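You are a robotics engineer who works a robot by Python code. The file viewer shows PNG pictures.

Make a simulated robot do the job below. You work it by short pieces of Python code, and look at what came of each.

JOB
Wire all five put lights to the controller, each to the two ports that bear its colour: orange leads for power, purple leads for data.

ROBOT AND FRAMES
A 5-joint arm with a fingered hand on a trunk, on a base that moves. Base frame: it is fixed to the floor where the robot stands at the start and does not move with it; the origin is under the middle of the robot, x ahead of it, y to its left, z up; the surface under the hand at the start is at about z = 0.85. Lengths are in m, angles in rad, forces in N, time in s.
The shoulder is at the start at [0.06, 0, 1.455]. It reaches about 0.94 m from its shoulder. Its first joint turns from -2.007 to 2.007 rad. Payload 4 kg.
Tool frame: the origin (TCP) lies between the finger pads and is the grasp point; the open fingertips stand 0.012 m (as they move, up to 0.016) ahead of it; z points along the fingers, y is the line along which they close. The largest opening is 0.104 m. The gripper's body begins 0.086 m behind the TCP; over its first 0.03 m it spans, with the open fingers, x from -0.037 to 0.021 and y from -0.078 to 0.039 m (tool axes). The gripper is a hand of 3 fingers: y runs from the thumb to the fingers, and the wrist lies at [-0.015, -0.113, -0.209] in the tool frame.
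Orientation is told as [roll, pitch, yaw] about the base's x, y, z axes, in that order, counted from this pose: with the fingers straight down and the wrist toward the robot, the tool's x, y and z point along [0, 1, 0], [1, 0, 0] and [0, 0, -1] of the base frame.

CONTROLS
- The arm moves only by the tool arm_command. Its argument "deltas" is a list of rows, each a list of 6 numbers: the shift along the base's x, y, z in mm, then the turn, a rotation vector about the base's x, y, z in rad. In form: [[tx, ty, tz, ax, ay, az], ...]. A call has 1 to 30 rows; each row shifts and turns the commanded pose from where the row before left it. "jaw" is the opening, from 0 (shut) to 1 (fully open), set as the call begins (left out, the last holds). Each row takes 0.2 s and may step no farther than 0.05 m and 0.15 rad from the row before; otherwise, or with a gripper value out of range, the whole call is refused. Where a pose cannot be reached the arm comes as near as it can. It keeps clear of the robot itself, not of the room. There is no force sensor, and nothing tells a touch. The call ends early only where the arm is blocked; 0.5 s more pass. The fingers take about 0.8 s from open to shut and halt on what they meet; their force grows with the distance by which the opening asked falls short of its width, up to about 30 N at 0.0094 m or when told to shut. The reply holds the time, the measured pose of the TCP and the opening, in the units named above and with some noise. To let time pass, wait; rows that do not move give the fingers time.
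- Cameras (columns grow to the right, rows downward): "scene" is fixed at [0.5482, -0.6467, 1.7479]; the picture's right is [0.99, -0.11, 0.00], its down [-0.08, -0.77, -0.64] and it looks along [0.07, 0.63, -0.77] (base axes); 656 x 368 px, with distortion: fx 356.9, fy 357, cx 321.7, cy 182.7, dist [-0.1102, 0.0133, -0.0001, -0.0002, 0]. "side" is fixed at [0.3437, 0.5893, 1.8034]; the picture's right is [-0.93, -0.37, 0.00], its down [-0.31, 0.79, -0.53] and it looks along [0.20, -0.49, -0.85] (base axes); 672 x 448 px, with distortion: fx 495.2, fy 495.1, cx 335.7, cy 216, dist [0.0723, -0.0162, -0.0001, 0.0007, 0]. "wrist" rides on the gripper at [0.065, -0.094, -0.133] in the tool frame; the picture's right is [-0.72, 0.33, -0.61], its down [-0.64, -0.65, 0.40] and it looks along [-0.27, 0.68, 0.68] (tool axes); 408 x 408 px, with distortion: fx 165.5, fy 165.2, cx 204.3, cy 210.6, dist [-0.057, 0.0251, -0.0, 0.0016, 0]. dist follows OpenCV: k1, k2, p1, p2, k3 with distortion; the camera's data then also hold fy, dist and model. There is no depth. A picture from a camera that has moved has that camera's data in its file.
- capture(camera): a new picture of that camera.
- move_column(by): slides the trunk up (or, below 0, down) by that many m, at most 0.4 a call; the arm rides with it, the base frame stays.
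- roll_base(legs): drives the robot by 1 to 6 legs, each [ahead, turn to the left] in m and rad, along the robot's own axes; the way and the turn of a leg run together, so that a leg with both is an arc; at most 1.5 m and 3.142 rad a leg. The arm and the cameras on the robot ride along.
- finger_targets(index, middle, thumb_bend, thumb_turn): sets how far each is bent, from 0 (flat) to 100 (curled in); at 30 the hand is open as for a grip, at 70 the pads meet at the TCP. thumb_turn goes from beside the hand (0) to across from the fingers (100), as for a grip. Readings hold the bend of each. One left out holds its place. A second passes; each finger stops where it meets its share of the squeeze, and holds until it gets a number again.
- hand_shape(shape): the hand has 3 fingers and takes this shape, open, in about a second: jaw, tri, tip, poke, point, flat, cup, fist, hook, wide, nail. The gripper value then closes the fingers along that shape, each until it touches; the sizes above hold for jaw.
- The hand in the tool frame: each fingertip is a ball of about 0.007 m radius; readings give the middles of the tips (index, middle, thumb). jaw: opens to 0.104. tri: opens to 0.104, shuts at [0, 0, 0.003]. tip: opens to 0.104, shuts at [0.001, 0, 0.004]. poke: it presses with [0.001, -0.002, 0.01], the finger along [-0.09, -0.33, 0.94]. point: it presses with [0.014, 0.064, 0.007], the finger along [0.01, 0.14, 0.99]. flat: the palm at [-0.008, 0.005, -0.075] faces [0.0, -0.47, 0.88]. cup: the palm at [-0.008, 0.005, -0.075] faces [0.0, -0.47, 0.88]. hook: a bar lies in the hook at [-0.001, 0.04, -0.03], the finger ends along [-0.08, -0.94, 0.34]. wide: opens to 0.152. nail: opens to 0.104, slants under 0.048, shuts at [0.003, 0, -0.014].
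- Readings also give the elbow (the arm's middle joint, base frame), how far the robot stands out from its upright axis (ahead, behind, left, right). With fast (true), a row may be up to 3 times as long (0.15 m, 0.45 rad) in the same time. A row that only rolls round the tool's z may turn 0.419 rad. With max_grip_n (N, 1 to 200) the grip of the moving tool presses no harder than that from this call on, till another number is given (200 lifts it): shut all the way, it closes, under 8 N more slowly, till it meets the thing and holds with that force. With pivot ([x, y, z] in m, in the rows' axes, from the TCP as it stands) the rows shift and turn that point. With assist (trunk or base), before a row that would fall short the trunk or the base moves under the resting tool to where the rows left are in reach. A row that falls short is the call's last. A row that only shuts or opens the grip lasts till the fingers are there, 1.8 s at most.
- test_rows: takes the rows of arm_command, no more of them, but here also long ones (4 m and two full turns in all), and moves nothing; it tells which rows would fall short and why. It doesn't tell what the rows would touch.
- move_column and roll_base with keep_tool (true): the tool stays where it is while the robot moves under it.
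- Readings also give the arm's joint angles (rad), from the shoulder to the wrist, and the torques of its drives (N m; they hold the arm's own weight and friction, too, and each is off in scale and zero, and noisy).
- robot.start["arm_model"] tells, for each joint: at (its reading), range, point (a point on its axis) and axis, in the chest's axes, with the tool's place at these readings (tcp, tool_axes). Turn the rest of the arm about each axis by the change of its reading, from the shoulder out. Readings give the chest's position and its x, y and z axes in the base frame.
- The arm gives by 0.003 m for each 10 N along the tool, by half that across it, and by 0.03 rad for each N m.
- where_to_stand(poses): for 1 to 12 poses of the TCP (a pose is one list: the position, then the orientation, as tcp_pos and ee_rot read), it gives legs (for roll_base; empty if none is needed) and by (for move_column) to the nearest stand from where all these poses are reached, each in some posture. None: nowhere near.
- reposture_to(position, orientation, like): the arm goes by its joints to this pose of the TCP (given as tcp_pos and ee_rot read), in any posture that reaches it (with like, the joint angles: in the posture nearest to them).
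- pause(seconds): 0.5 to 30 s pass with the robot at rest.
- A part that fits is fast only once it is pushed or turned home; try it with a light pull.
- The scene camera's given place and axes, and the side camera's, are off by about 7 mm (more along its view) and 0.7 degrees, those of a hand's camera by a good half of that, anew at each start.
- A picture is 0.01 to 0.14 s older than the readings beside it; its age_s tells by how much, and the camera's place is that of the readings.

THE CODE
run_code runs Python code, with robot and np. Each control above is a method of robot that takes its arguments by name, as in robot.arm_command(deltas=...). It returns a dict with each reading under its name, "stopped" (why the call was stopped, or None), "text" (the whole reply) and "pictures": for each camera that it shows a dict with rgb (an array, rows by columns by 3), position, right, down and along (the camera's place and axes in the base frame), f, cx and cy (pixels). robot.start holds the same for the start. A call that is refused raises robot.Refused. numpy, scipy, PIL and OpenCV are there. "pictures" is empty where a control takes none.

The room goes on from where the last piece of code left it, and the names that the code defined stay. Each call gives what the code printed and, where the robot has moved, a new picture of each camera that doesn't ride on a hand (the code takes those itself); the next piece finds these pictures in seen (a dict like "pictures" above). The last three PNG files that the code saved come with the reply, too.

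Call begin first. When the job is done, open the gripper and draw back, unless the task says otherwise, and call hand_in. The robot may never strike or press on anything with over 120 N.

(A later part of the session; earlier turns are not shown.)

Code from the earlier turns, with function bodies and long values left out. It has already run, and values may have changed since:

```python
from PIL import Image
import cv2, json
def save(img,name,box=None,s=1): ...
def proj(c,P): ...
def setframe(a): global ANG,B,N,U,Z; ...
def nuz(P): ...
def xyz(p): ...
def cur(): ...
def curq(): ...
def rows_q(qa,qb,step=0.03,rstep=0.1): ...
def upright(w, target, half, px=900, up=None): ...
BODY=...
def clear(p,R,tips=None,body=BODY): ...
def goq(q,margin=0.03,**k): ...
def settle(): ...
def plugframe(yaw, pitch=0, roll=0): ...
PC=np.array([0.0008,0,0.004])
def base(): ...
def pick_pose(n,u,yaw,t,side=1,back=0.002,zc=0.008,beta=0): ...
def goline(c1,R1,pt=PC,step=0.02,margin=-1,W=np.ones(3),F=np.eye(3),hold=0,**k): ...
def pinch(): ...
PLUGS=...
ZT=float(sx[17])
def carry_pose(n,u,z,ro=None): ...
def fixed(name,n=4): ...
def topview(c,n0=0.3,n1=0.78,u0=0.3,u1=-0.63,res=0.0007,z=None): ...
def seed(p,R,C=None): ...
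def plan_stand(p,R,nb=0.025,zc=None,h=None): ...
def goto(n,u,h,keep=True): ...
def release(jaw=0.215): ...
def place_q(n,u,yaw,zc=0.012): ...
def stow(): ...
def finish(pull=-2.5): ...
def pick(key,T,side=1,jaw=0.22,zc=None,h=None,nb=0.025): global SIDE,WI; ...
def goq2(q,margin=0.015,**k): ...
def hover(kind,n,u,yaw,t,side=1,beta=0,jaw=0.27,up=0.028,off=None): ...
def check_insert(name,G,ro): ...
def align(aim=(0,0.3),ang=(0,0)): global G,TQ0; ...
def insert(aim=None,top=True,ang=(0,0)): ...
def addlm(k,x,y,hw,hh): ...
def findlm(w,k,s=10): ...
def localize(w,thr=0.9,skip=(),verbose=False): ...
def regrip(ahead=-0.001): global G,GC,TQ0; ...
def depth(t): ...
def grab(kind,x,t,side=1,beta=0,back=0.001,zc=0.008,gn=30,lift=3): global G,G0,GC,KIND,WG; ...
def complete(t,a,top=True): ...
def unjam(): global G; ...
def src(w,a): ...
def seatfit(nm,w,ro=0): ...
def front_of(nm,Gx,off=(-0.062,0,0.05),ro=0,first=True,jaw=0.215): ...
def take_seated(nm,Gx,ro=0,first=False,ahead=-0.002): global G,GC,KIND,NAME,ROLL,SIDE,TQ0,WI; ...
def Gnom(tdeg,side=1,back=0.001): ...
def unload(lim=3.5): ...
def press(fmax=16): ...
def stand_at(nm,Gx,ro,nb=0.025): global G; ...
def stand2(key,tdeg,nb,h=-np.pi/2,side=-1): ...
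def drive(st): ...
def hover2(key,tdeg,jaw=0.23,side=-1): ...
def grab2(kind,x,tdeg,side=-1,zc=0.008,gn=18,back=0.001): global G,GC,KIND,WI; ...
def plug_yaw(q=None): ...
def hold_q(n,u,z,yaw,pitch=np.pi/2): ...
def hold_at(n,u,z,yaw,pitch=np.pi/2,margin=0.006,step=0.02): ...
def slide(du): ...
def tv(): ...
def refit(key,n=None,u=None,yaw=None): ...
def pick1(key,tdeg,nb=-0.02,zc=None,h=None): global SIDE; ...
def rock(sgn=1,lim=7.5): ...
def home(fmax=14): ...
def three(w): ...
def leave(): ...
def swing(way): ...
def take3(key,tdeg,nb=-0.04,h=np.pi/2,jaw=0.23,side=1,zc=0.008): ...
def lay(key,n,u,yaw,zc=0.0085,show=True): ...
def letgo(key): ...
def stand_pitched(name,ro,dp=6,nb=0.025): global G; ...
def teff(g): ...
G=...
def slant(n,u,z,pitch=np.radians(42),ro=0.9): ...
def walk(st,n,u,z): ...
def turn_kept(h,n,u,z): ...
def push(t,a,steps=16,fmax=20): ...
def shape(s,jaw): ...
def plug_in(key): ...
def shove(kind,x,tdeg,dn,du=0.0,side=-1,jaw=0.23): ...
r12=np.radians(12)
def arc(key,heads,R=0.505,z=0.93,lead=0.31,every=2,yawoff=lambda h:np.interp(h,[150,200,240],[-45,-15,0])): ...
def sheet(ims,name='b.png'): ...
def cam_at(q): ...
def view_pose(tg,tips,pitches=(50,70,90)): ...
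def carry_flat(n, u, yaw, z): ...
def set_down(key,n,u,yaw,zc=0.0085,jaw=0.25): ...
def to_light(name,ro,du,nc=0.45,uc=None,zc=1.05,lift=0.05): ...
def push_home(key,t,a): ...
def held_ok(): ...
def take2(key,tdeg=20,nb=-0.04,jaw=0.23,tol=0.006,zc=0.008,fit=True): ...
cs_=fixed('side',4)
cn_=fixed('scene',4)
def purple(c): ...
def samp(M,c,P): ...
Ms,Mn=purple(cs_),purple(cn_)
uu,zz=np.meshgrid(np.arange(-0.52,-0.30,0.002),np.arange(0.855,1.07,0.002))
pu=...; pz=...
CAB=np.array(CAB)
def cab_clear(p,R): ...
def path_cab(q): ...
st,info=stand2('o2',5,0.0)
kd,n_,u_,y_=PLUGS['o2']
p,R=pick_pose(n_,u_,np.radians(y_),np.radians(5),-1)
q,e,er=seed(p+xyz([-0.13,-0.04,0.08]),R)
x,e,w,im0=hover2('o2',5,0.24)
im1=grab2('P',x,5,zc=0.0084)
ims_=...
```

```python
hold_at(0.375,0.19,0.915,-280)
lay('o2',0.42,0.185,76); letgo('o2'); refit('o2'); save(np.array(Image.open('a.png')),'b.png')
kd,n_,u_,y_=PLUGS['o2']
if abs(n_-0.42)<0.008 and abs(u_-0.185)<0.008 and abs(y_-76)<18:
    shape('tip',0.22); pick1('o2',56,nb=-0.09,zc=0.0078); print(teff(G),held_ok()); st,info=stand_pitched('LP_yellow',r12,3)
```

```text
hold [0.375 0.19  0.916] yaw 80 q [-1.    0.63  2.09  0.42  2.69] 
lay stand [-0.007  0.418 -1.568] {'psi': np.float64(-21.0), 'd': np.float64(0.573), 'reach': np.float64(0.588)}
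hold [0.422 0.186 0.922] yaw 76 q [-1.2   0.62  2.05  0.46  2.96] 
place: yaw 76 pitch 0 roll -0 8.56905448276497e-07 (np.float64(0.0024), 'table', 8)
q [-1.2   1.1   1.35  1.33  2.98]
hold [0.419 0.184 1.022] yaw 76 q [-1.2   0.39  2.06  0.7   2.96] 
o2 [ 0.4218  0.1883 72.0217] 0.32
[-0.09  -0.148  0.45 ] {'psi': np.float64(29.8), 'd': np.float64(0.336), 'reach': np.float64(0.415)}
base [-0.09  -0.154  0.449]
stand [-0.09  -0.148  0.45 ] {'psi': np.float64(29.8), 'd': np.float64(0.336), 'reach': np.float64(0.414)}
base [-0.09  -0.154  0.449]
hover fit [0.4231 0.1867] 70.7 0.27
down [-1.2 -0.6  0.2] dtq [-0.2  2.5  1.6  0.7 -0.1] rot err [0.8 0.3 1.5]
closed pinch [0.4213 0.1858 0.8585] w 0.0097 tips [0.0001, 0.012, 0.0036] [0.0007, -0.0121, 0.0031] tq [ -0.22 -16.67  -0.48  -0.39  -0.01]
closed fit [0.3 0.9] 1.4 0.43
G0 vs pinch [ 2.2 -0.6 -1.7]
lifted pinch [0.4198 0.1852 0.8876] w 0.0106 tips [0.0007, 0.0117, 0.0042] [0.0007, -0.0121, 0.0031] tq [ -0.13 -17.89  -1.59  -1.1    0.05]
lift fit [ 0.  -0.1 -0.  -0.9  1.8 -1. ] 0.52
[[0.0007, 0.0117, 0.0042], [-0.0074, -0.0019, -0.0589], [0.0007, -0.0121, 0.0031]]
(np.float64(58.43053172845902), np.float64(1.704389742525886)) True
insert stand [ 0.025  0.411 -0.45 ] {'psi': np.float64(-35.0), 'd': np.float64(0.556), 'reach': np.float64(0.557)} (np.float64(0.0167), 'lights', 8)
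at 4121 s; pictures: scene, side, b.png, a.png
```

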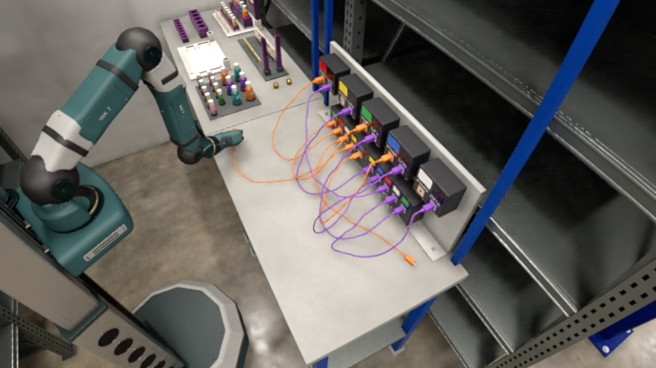

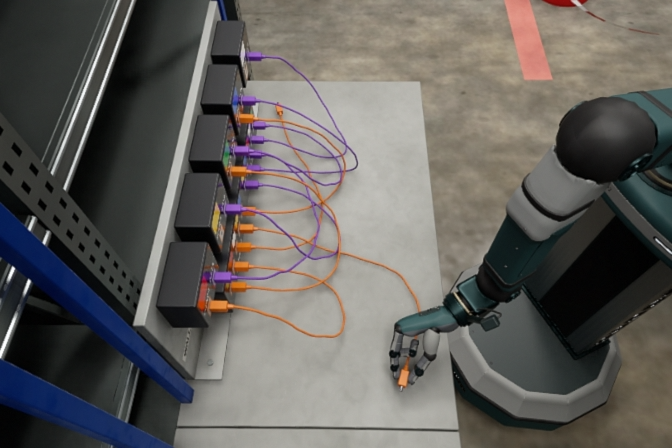

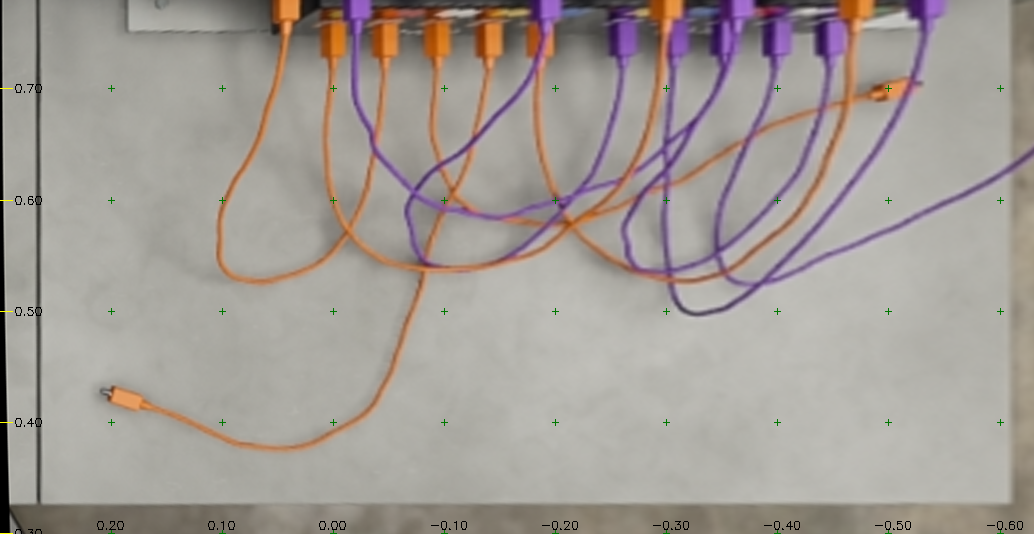

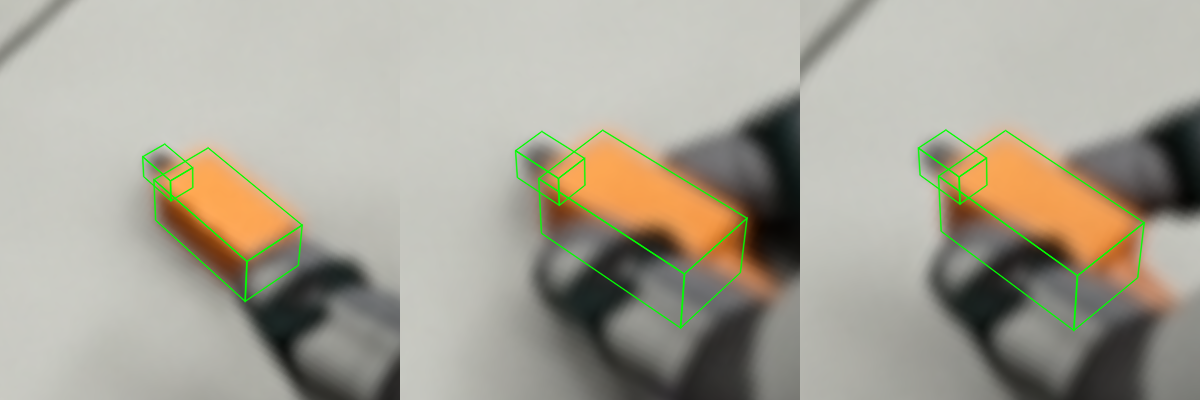

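```python
goline(pinch()+xyz([0.0,0,0.04]),cur()[1]); carry_pose(0.40,0.10,0.99,ro=1.1)
to_light('LP_yellow',r12,0.445,nc=0.42,uc=0.03,zc=1.06,lift=0)
```

```text
carry 0.03 0.03 0.03
base [ 0.028  0.428 -0.372] t 4189.6
final q [ 0.2546  0.8953  1.4556 -0.2291  1.387 ] err 0.0 [-2.4  0.1 -0.2] clear (np.float64(0.0507), 'lights', 5) cam n [0.6508 0.0552 1.1981]
far tip [-23.6, 2.5, 3.7] ang [-2.1, 5.9, 7.2] F [-1.0, 0.0, 0.1] fit [1.8, 0.1, -0.1, 0.6, -6.3, -1.0] 0.61 np 7 0.08
[52.1  2.2]
at 4196 s; pictures: scene, side, a.png
```

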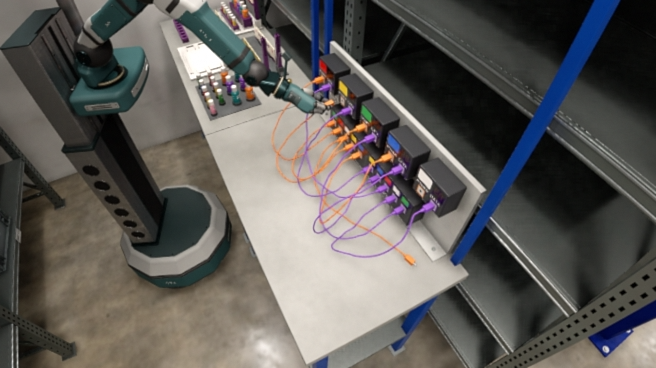

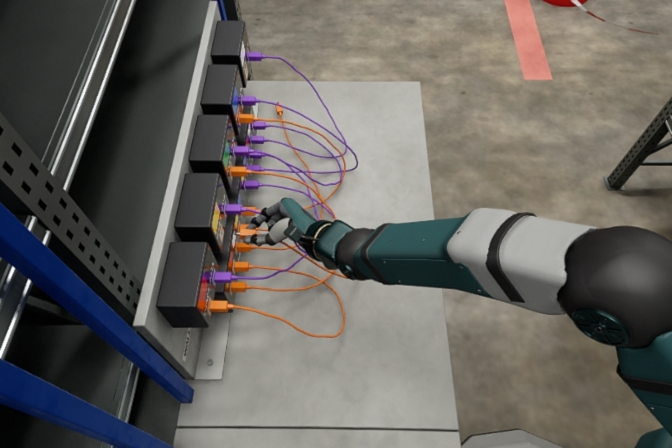

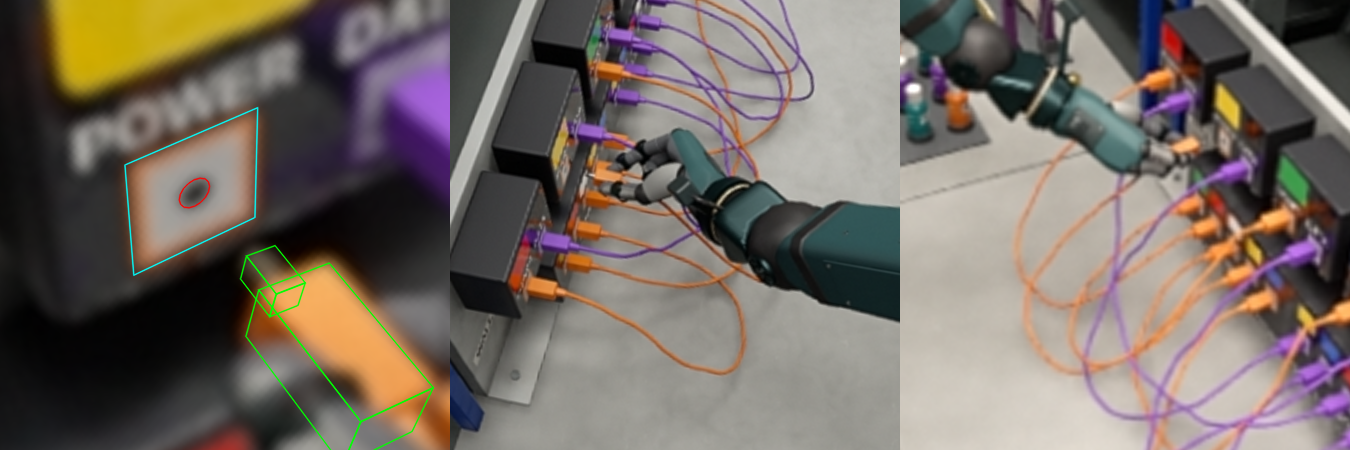

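```python
print(plug_in('o2'))
```

```text
8mm tip [-8.3, -0.7, 0.1] ang [0.8, 1.1, 8.0] F [0.1, -0.7, 0.2] fit [-0.0, -0.1, 0.0, 0.4, -1.0, 0.8] 0.48 np 6 0.11
4mm tip [-4.0, -0.0, -0.3] ang [1.4, 1.0, 8.3] F [-1.4, 1.2, 1.4] fit [0.0, -0.2, 0.1, 0.2, -1.0, 1.4] 0.39 np 4 0.1
adj tip [-3.0, -0.6, 0.6] ang [1.3, 1.0, 7.8] F [1.8, -1.1, -0.9] fit [0.1, -0.3, 0.1, -0.3, -1.1, 1.3] 0.45 np 5 0.09
adj tip [-3.2, -0.4, 0.4] ang [1.5, 0.6, 8.1] F [-0.6, 0.3, 0.9] fit [-0.1, -0.2, 0.0, 0.0, -0.6, 1.4] 0.38 np 5 0.09
clear (np.float64(0.0646), 'lights', 5)
push tip [-1.8, 0.1, 0.7] ang [1.9, 1.0, 7.7] F [-1.0, 0.5, 0.7] fit [0.2, -0.1, 0.1, -0.6, -0.3, 0.4] 0.41 np 4 0.12
push tip [-0.3, 0.5, 1.1] ang [1.6, -0.1, 8.4] F [-0.8, 0.6, 1.0] fit [-0.2, -0.1, -0.0, -0.1, 0.9, 0.2] 0.37 np 4 0.14
push tip [1.1, -0.6, -0.0] ang [-0.6, -1.9, 8.1] F [-0.5, 2.7, 1.8] fit [-1.2, 0.1, -0.1, -0.5, 2.4, -2.3] 0.39 np 3 0.08
push tip [1.6, -0.7, -0.1] ang [-0.5, -1.0, 8.4] F [3.5, 1.6, 1.0] fit [-1.2, -0.1, 0.0, -0.2, 1.5, -2.1] 0.39 np 4 0.08
push tip [2.7, -0.4, -0.1] ang [-0.0, 0.3, 8.8] F [6.0, 2.2, 0.3] fit [-1.4, -0.1, 0.0, 0.1, 0.3, -1.5] 0.42 np 6 0.1
push tip [3.4, -0.2, 0.4] ang [0.6, 2.1, 8.3] F [7.7, 1.4, -0.5] fit [-1.6, -0.1, 0.1, -0.4, -1.4, -0.7] 0.44 np 3 0.09
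push tip [3.9, -0.2, 0.4] ang [0.8, 0.7, 9.1] F [9.8, 1.7, -0.3] fit [-2.0, 0.0, -0.0, -0.3, -0.2, -0.5] 0.39 np 4 0.11
push tip [6.5, -0.4, -0.1] ang [0.3, -1.7, 9.6] F [8.8, 1.4, -0.3] fit [-1.9, -0.1, -0.1, 0.2, 2.0, -1.4] 0.46 np 3 0.1
push tip [8.0, -0.3, -0.1] ang [0.3, -1.2, 10.0] F [10.3, 0.9, -1.7] fit [-2.0, -0.0, -0.1, 0.5, 1.7, -1.3] 0.46 np 3 0.14
in
press tip [8.1, -0.4, -0.3] ang [-0.1, -1.2, 9.7] F [12.5, 0.9, -2.0] fit [-2.2, -0.0, -0.1, 0.1, 1.6, -1.7] 0.44 np 3 0.14
press tip [8.2, -0.4, -0.1] ang [-0.4, -1.7, 9.9] F [14.4, 2.5, -0.6] fit [-2.4, 0.0, -0.1, 0.2, 1.9, -2.1] 0.46 np 3 0.12
press tip [8.0, -0.4, -0.2] ang [-0.2, -2.1, 9.6] F [17.5, 0.2, -0.3] fit [-3.1, 0.2, -0.4, -0.1, 2.3, -2.0] 0.43 np 2 0.15
pulled [-6.3  0.6 -1.6] tip [ 7.9 -0.4 -0.6] held
pressed [10.1  2.  -0.2] [7.1 0.  0.3] [ 2.7 -2.   8.7]
unloaded [ 2.5  1.  -1.9]
seated LP_yellow [-1.6 -0.8 -0.  -5.4 -1.5  0.6] 0.41
True
at 4235 s; pictures: scene, side, c.png, a.png, b.png
```

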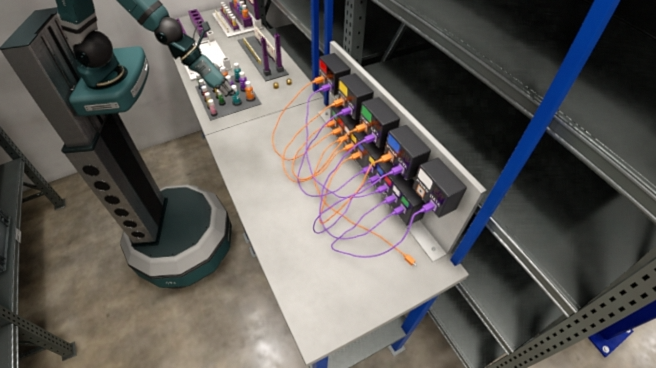

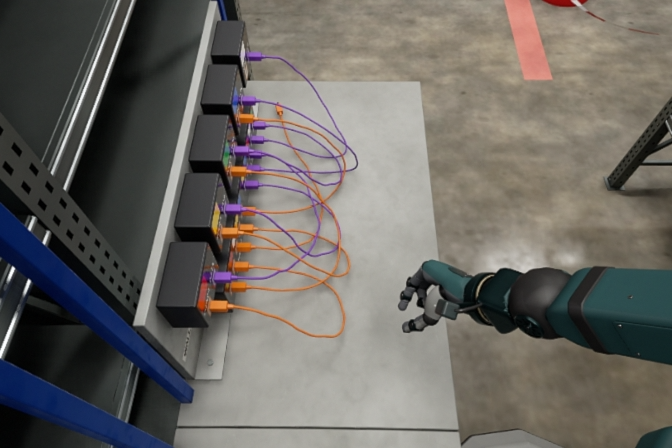

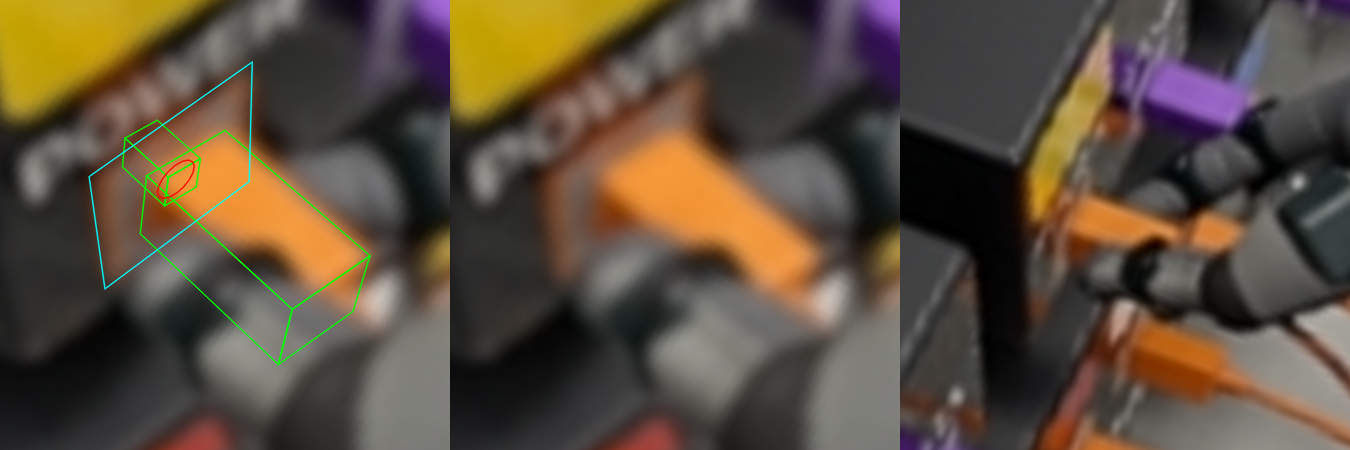

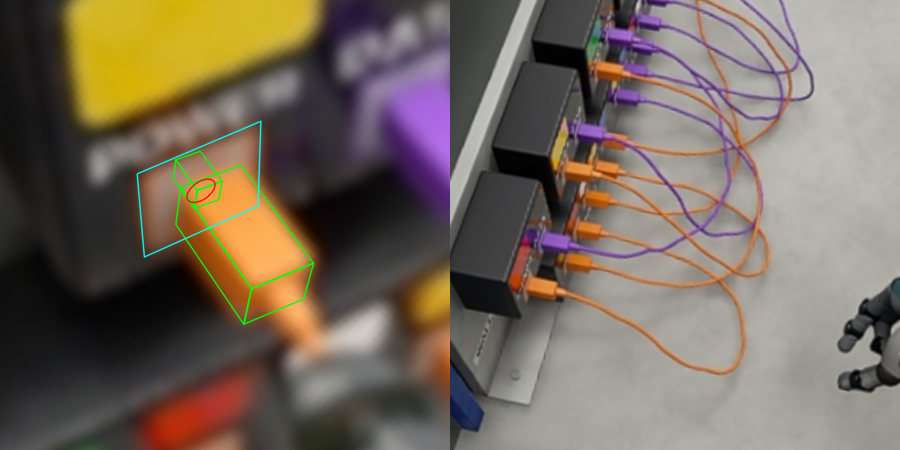

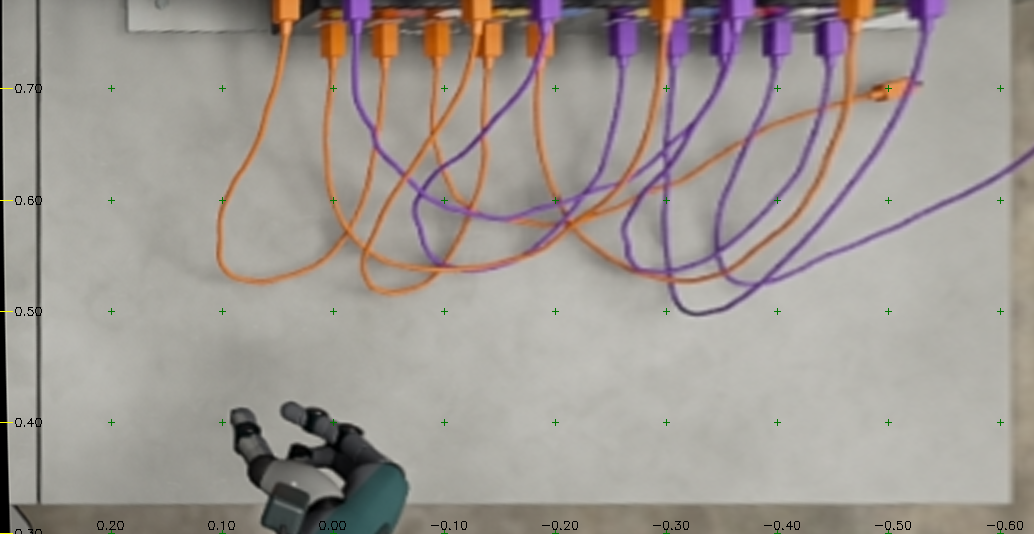

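```python
def trace_cab():
    global CAB
    cs_=fixed('side',4); cn_=fixed('scene',4); Ms,Mn=purple(cs_),purple(cn_); C=[]; pu,pz=-0.472,1.046
    for n_ in np.arange(0.70,0.515,-0.005):
        P=xyz(np.c_[np.full(uu.size,n_),uu.ravel(),zz.ravel()]); s=np.minimum(samp(Ms,cs_,P),samp(Mn,cn_,P))*(np.hypot(uu.ravel()-pu,zz.ravel()-pz)<0.02)
        i=s.argmax(); pu,pz=uu.ravel()[i],zz.ravel()[i]; C.append([n_,pu,pz])
    CAB=np.array(C); print(CAB[::3].round(3).tolist())
trace_cab()
kd,n_,u_,y_=PLUGS['o1']
for t_ in (5,0,-4,-8):
    p,R=pick_pose(n_,u_,np.radians(y_),np.radians(t_),-1); F_=plugframe(np.radians(y_))
    print(t_,cab_clear(p,R),cab_clear(p+[0,0,0.03],R),cab_clear(p+0.03*F_[:,0]+[0,0,0.028],R),[cab_clear(p+xyz([-d,-0.025,0.02]),R)[0] for d in (0.02,0.05,0.08,0.11,0.14,0.17)],plan_stand(p,R,0.025,h=0),clear(p+[0,0,0.03],R))
```

```text
[[0.7, -0.472, 1.049], [0.685, -0.474, 1.045], [0.67, -0.486, 1.027], [0.655, -0.498, 1.003], [0.64, -0.498, 0.983], [0.625, -0.498, 0.967], [0.61, -0.49, 0.951], [0.595, -0.48, 0.929], [0.58, -0.466, 0.909], [0.565, -0.448, 0.893], [0.55, -0.42, 0.883], [0.535, -0.392, 0.863], [0.52, -0.374, 0.865]]
5 (-0.018, 2) (-0.015, 3) (0.011, 3) [0.0, -0.0, 0.001, -0.0, 0.016, 0.029] ((0.025, np.float64(-0.599241433291358), 0), {'psi': np.float64(8.3), 'd': np.float64(0.509), 'reach': np.float64(0.526)}) (np.float64(0.0292), 'lights', 5)
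0 (-0.008, 2) (-0.007, 3) (0.021, 3) [0.01, 0.007, 0.006, 0.005, 0.019, 0.031] ((0.025, np.float64(-0.6789913943154497), 0), {'psi': np.float64(14.8), 'd': np.float64(0.526), 'reach': np.float64(0.543)}) (np.float64(0.0284), 'lights', 5)
-4 (0.001, 2) (-0.0, 3) (0.029, 3) [0.018, 0.013, 0.011, 0.009, 0.022, 0.033] ((0.025, np.float64(-0.7463417004616338), 0), {'psi': np.float64(20.1), 'd': np.float64(0.545), 'reach': np.float64(0.562)}) (np.float64(0.0281), 'lights', 5)
-8 (0.01, 2) (0.007, 3) (0.037, 3) [0.026, 0.019, 0.016, 0.013, 0.025, 0.035] ((0.025, np.float64(-0.8167314637066785), 0), {'psi': np.float64(25.3), 'd': np.float64(0.57), 'reach': np.float64(0.588)}) (np.float64(0.0283), 'lights', 5)
at 4235 s; pictures: none, as the robot has not moved
```

```python
shape('jaw',0.23)
TT=-7
kd,n_,u_,y_=PLUGS['o1']; p,R=pick_pose(n_,u_,np.radians(y_),np.radians(TT),-1)
st,info=plan_stand(p,R,0.0,h=0.45); print(st,info); drive(st)
q,e,er=seed(p+xyz([-0.16,-0.11,0.08]),R); print(path_cab(q)); assert goq2(q,margin=0.02,jaw=0.23) is not None
goline(p+R@PC+xyz([-0.04,-0.07,0.04]),R,margin=0.01); goline(p+R@PC+xyz([0.005,-0.055,0.03]),R,margin=0.01); print(cab_clear(*cur()))
x,e,w,im0=hover2('o1',TT,0.23); print(cab_clear(*cur()))
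save(np.hstack([im0,cv2.resize(np.asarray(w['rgb'],np.float32),(450,450)),upright(fixed('side',2),pinch()+[0,0,0.06],0.13,450)]),'a.png')
```

```text
(0.0, np.float64(-0.8387683567031231), 0.45) {'psi': np.float64(24.0), 'd': np.float64(0.598), 'reach': np.float64(0.614)}
base [ 0.012 -0.844  0.455]
(0.103, 9)
(0.052, 7)
hover fit [ 0.699  -0.5013] -76.2 0.71
(0.033, 3)
at 4264 s; pictures: scene, side, a.png
```

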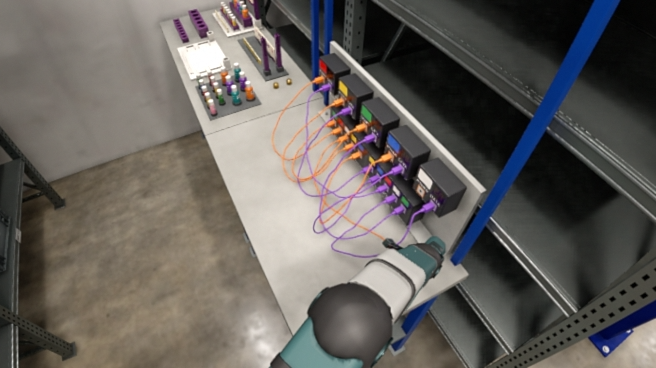

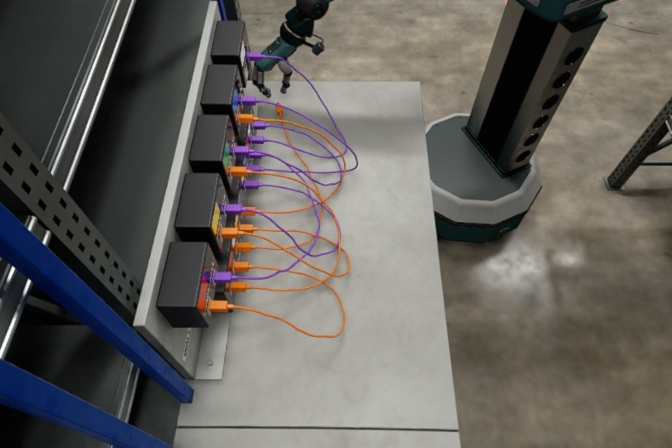

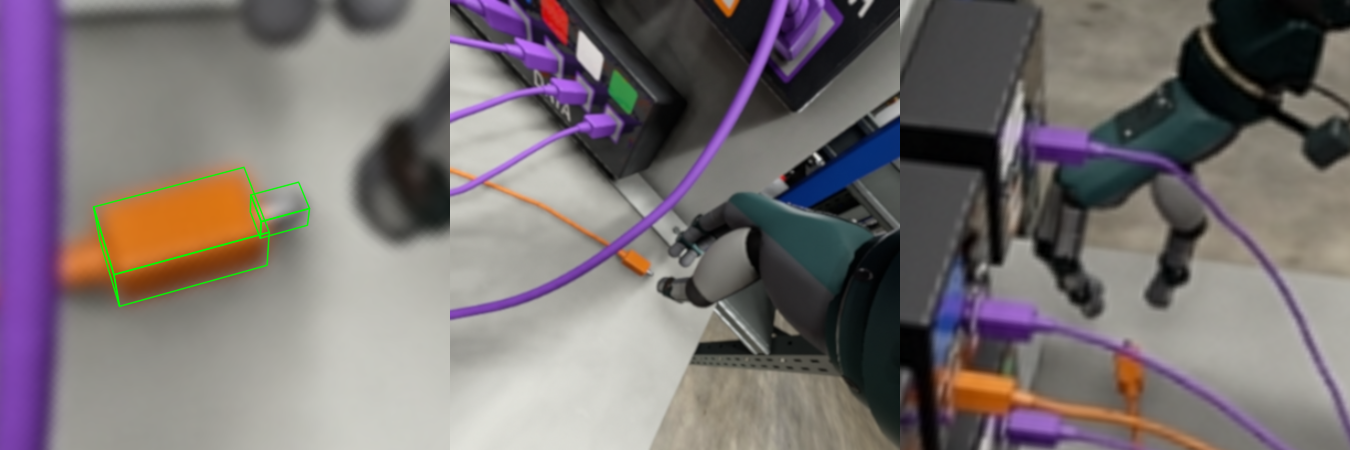

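```python
im1=grab2('P',x,TT,zc=0.0088); ims2=[im1,upright(fixed('side',2),pinch()+[0,0,0.06],0.13,450)]; save(np.hstack(ims2),'a.png'); assert held_ok()
carry_flat(0.66,-0.52,-76,0.875); print(cab_clear(*cur())); ims2.append(upright(fixed('side',2),pinch()+[0,0,0.06],0.13,450))
carry_flat(0.61,-0.525,-76,0.872); print(cab_clear(*cur())); ims2.append(upright(fixed('side',2),pinch()+[0,0,0.06],0.13,450))
sheet(ims2,'a.png'); save(tv(),'b.png')
```

```text
down [ 1.   1.7 -1.2] dtq [ 0.6  0.5  0.5  0.1 -0. ] rot err [0.8 0.5 0.5]
closed pinch [ 0.6999 -0.4986  0.8581] w 0.0119 tips [0.0046, 0.0104, 0.0029] [0.0003, -0.0128, 0.0027] tq [ -0.34 -23.2   -5.96  -0.62   0.08]
lifted pinch [ 0.6996 -0.5001  0.8898] w 0.0116 tips [0.0046, 0.0104, 0.0029] [0.0003, -0.0128, 0.0027] tq [ -0.3  -23.34  -6.45  -0.82   0.15]
[[0.0046, 0.0104, 0.0029], [-0.012, 0.0108, 0.003], [0.0003, -0.0128, 0.0027]]
place: yaw -76 pitch 0 roll 0 2.5286672756973696e-07 (np.float64(0.0185), 'table', 9)
(0.016, 4)
place: yaw -76 pitch -1 roll -0 1.86229902870297e-06 (np.float64(0.0151), 'table', 9)
(0.015, 5)
at 4273 s; pictures: scene, side, a.png, b.png
```

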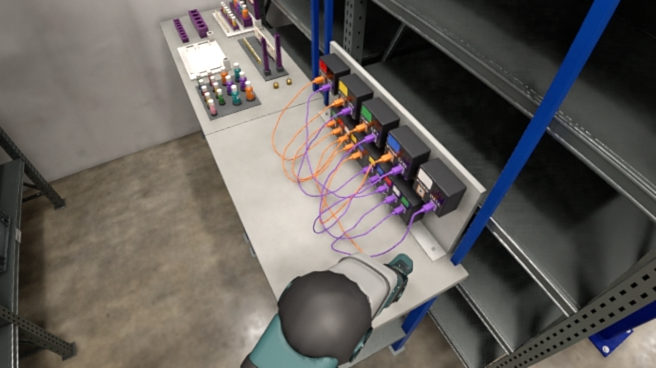

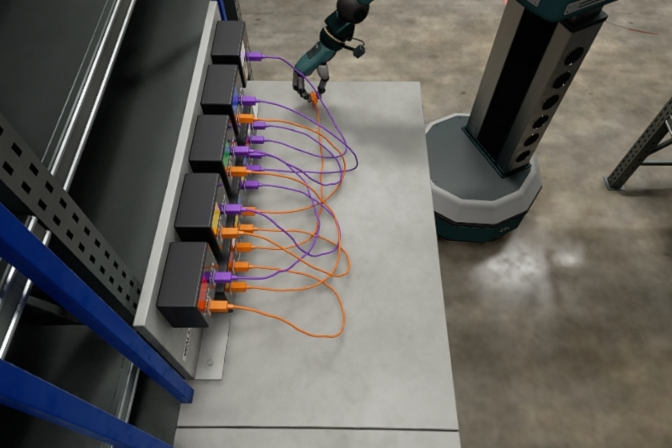

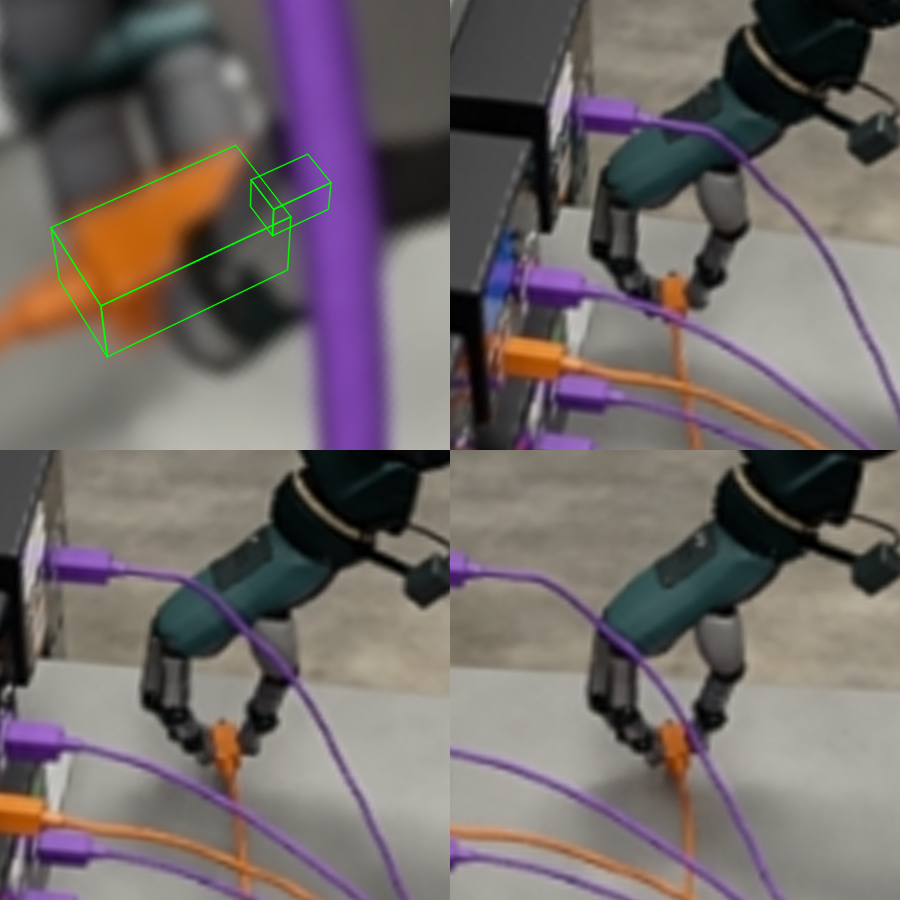

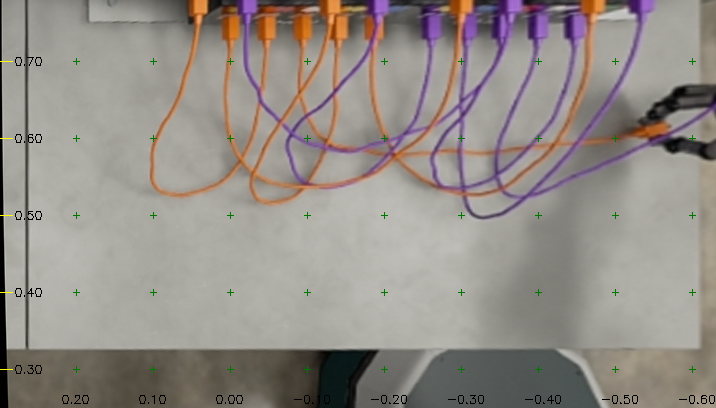

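```python
ims_=[]
carry_flat(0.55,-0.52,-82,0.87); carry_flat(0.49,-0.50,-92,0.87); ims_.append(tv())
hold_at(0.44,-0.465,0.88,-110); hold_at(0.39,-0.425,0.885,-122); ims_.append(tv())
assert goto(-0.02,-0.44,-np.pi/2); print(base(),curq())
ims_+=arc('o1',[222,213,204,194],R=0.485,z=0.895,every=1,yawoff=lambda h:np.interp(h,[140,155,180,215],[-43,-35,-15,0]))
sheet(ims_)
```

```text
place: yaw -82 pitch -7 roll -3 1.5573937328623885e-05 (np.float64(0.0113), 'table', 9)
place: yaw -93 pitch -13 roll -11 3.41447849477606e-05 (np.float64(0.0082), 'table', 9)
hold [ 0.44  -0.463  0.88 ] yaw -110 q [-0.22  0.89  1.66  0.59  1.11] 
hold [ 0.389 -0.427  0.884] yaw -122 q [-0.34  0.84  1.75  0.55  1.43] 
(np.float64(-0.02198619704834458), np.float64(-0.4429664289078252), np.float64(-1.5417480707520914)) [-1.676  0.728  2.016  0.4    0.716]
base [-0.022 -0.412 -1.542] pinch [ 0.377 -0.38   0.885] 
hold [ 0.346 -0.382  0.896] yaw -138 q [-1.67  0.64  2.18  0.32  1.05] 
base [-0.035 -0.012 -1.537] pinch [ 0.345 -0.32   0.896] 
hold [ 0.296 -0.32   0.896] yaw -148 q [-0.82  0.73  1.96  0.46  0.37] 
base [-0.036  0.056 -1.537] pinch [ 0.294 -0.252  0.896] 
hold [ 0.262 -0.256  0.895] yaw -161 q [-0.75  0.68  2.07  0.39  0.52] 
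base [-0.04   0.136 -1.539] pinch [ 0.259 -0.175  0.894] 
hold [ 0.235 -0.172  0.895] yaw -175 q [-0.7   0.65  2.16  0.33  0.72]
at 4342 s; pictures: scene, side, b.png
```

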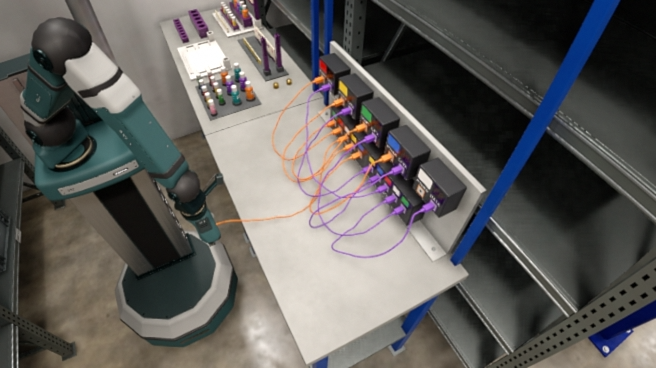

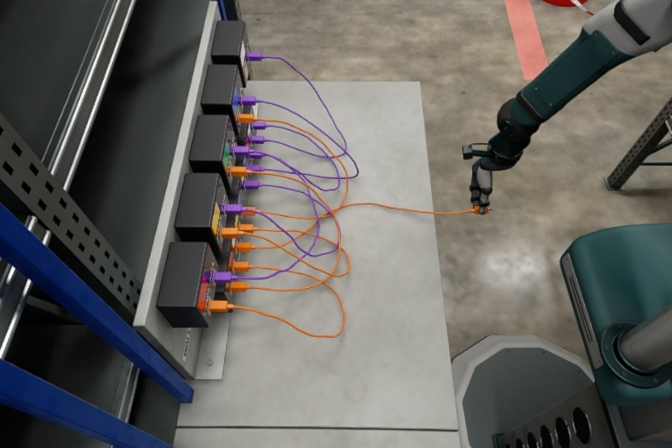

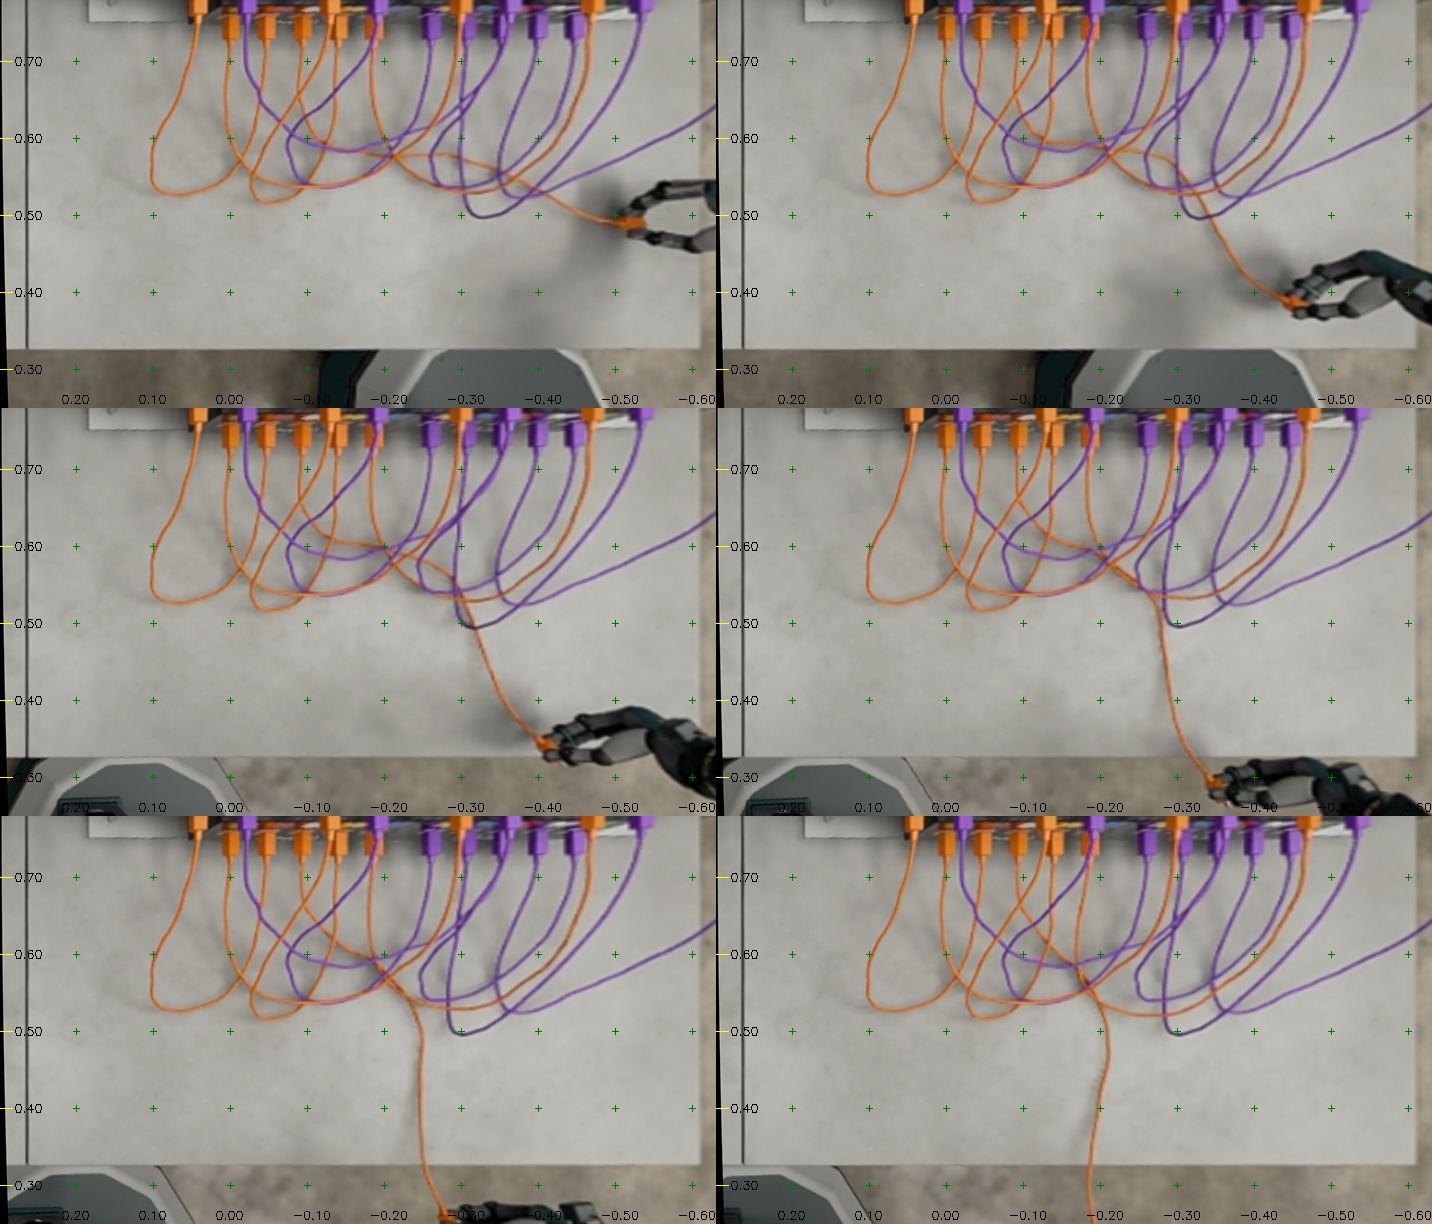

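```python
ims_=arc('o1',[184,174,164,155,148],R=0.495,z=0.905,every=2,yawoff=lambda h:np.interp(h,[140,155,180,215],[-43,-35,-15,0]))
hold_at(0.37,0.20,0.915,-278); ims_.append(tv()); sheet(ims_); print(base())
```

```text
base [-0.042  0.215 -1.538] pinch [ 0.232 -0.093  0.893] 
hold [ 0.211 -0.09   0.906] yaw 171 q [-0.65  0.58  2.25  0.3   0.92] 
base [-0.046  0.3   -1.536] pinch [ 0.21  -0.005  0.906] 
hold [ 0.213 -0.005  0.905] yaw 154 q [-0.66  0.57  2.28  0.28  1.22] 
base [-0.048  0.384 -1.535] pinch [0.211 0.078 0.905] 
hold [0.228 0.081 0.905] yaw 136 q [-0.71  0.57  2.29  0.28  1.59] 
base [-0.051  0.457 -1.535] pinch [0.227 0.153 0.905] 
hold [0.257 0.153 0.905] yaw 120 q [-0.79  0.58  2.25  0.31  1.95] 
base [-0.053  0.509 -1.536] pinch [0.253 0.205 0.904] 
hold [0.286 0.205 0.905] yaw 109 q [-0.86  0.61  2.18  0.35  2.21] 
hold [0.372 0.2   0.917] yaw 82 q [-1.01  0.68  1.95  0.51  2.83] 
(np.float64(-0.05262698702004807), np.float64(0.5071159633034555), np.float64(-1.5356943082244103))
at 4357 s; pictures: scene, side, b.png
```

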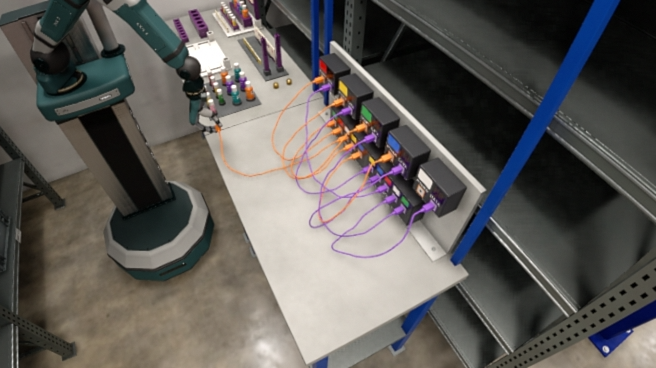

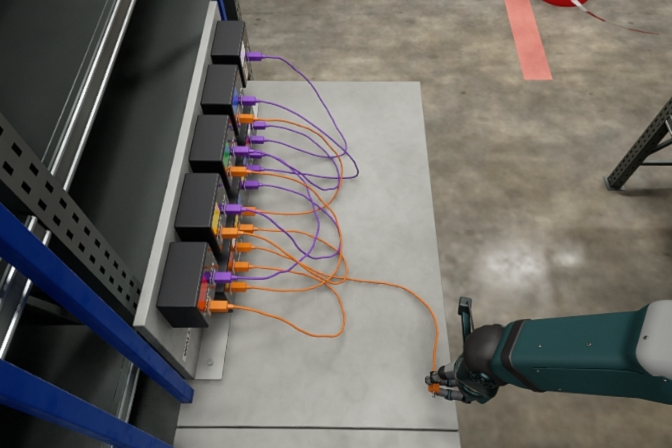

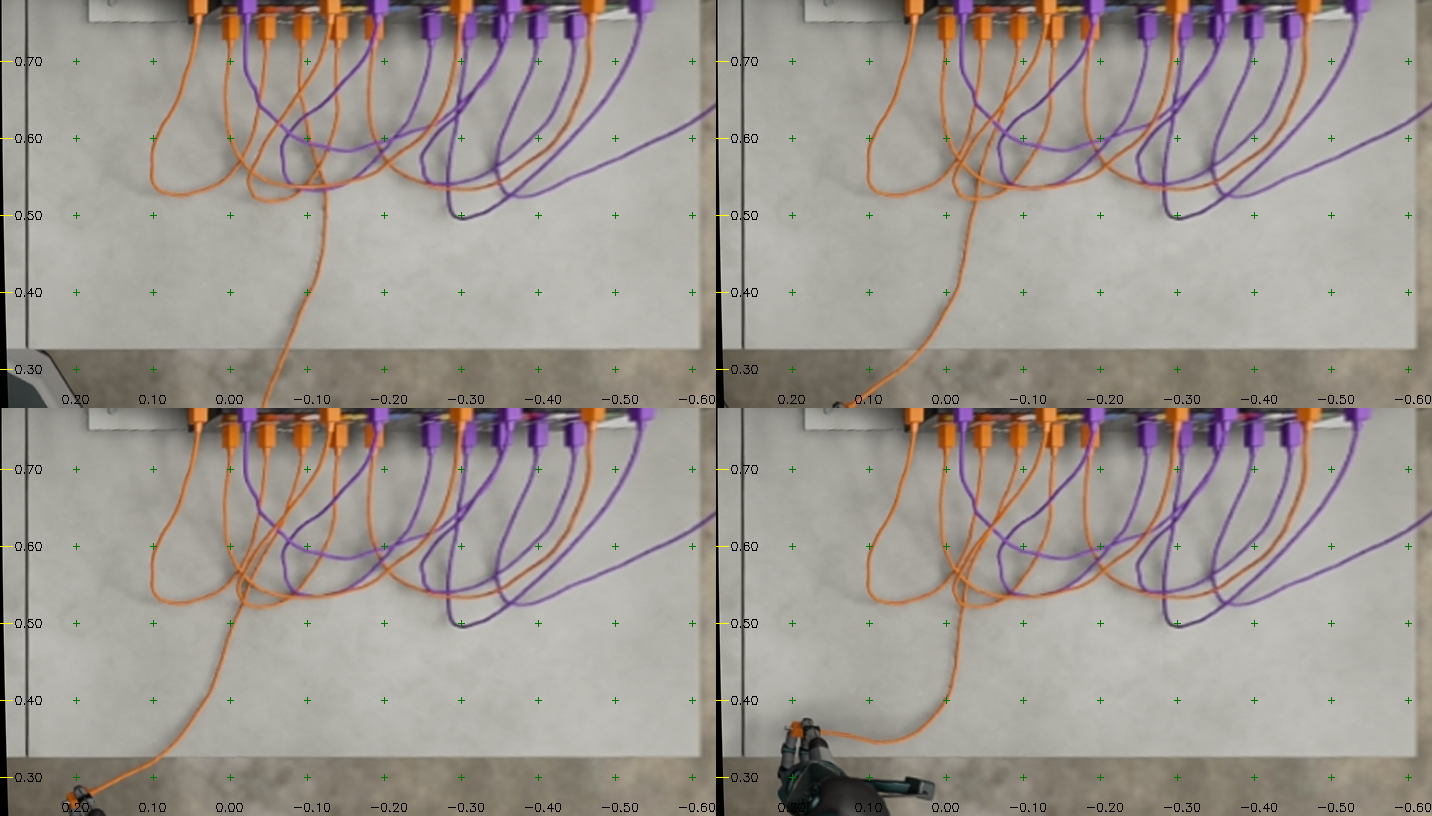

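```python
hold_at(0.42,0.19,ZT+0.07,77); zc_=0.0098
q,Rq=place_q(0.42,0.19,np.radians(77),zc_); print(q); c=xyz([0.42,0.19,ZT+zc_])
goline(c+[0,0,0.025],Rq,G[0],margin=0.003); goline(c+[0,0,0.006],Rq,G[0],step=0.008); goline(c,Rq,G[0],step=0.003); settle()
PLUGS['o1']=('P',0.42,0.19,77); letgo('o1'); refit('o1')
```

```text
hold [0.418 0.191 0.919] yaw 77 q [-1.05  0.76  1.77  0.61  2.96] 
place: yaw 78 pitch 17 roll -7 4.01348785362634e-05 (np.float64(0.0033), 'table', 8)
[-1.0383  1.2174  1.0619  1.4056  2.8242]
hold [0.42  0.192 1.021] yaw 78 q [-1.05  0.56  1.77  0.81  2.95] 
o1 [ 0.4189  0.1913 68.8977] 0.35
at 4374 s; pictures: scene, side, a.png
```

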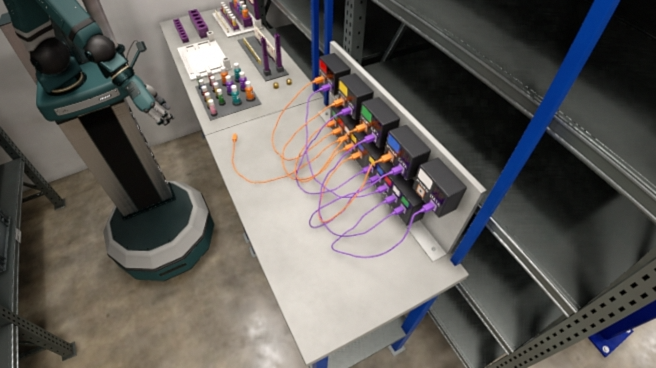

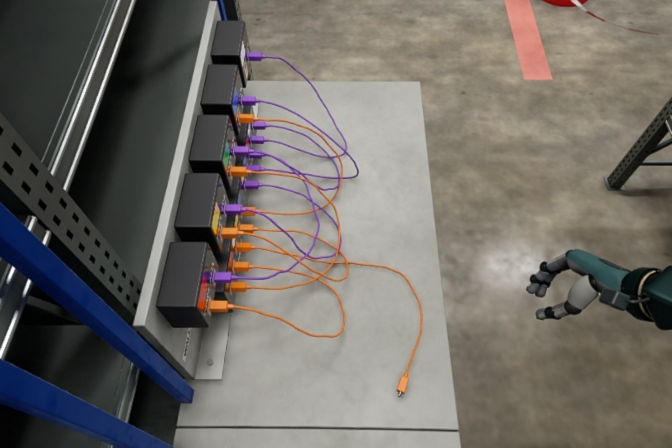

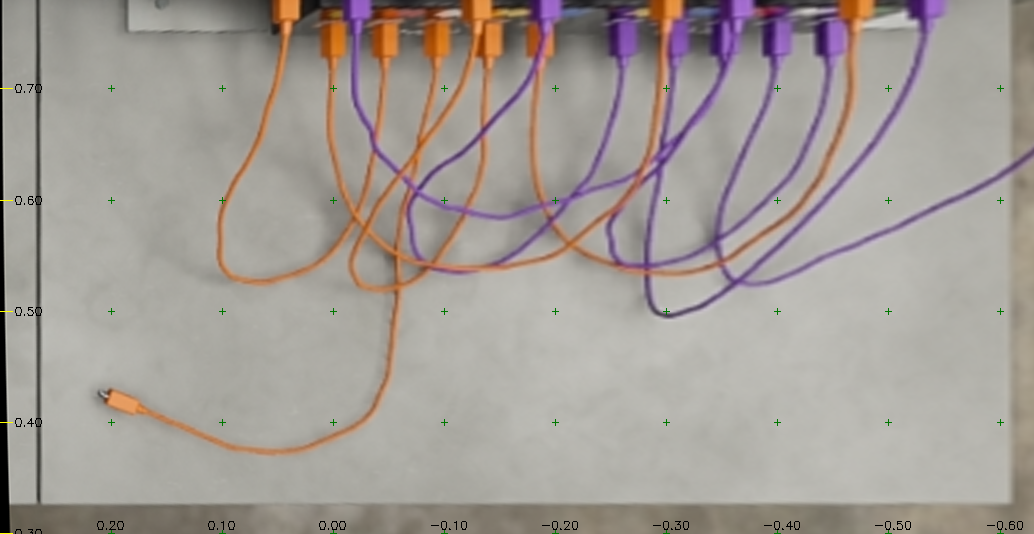

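```python
import inspect
print(base(), cur(), PLUGS['o1'])
```

```text
(np.float64(-0.05275627465306063), np.float64(0.5070586509317545), np.float64(-1.5356943082244103)) (array([0.1792, 0.1994, 1.0965]), array([[ 0.8679,  0.3016,  0.3947],
       [ 0.1822, -0.9325,  0.3118],
       [ 0.4621, -0.1987, -0.8643]])) ('P', np.float64(0.4188759662501679), np.float64(0.19131274177387253), np.float64(68.89771094870393))
at 4374 s; pictures: none, as the robot has not moved
```

```python
c=fixed('side',3); c2=fixed('scene',3)
save(topview(c,res=0.0009),'b.png'); save(upright(c2,xyz([0.6,-0.15,0.95]),0.5,900),'a.png')
```

```text
at 4374 s; pictures: b.png, a.png
```

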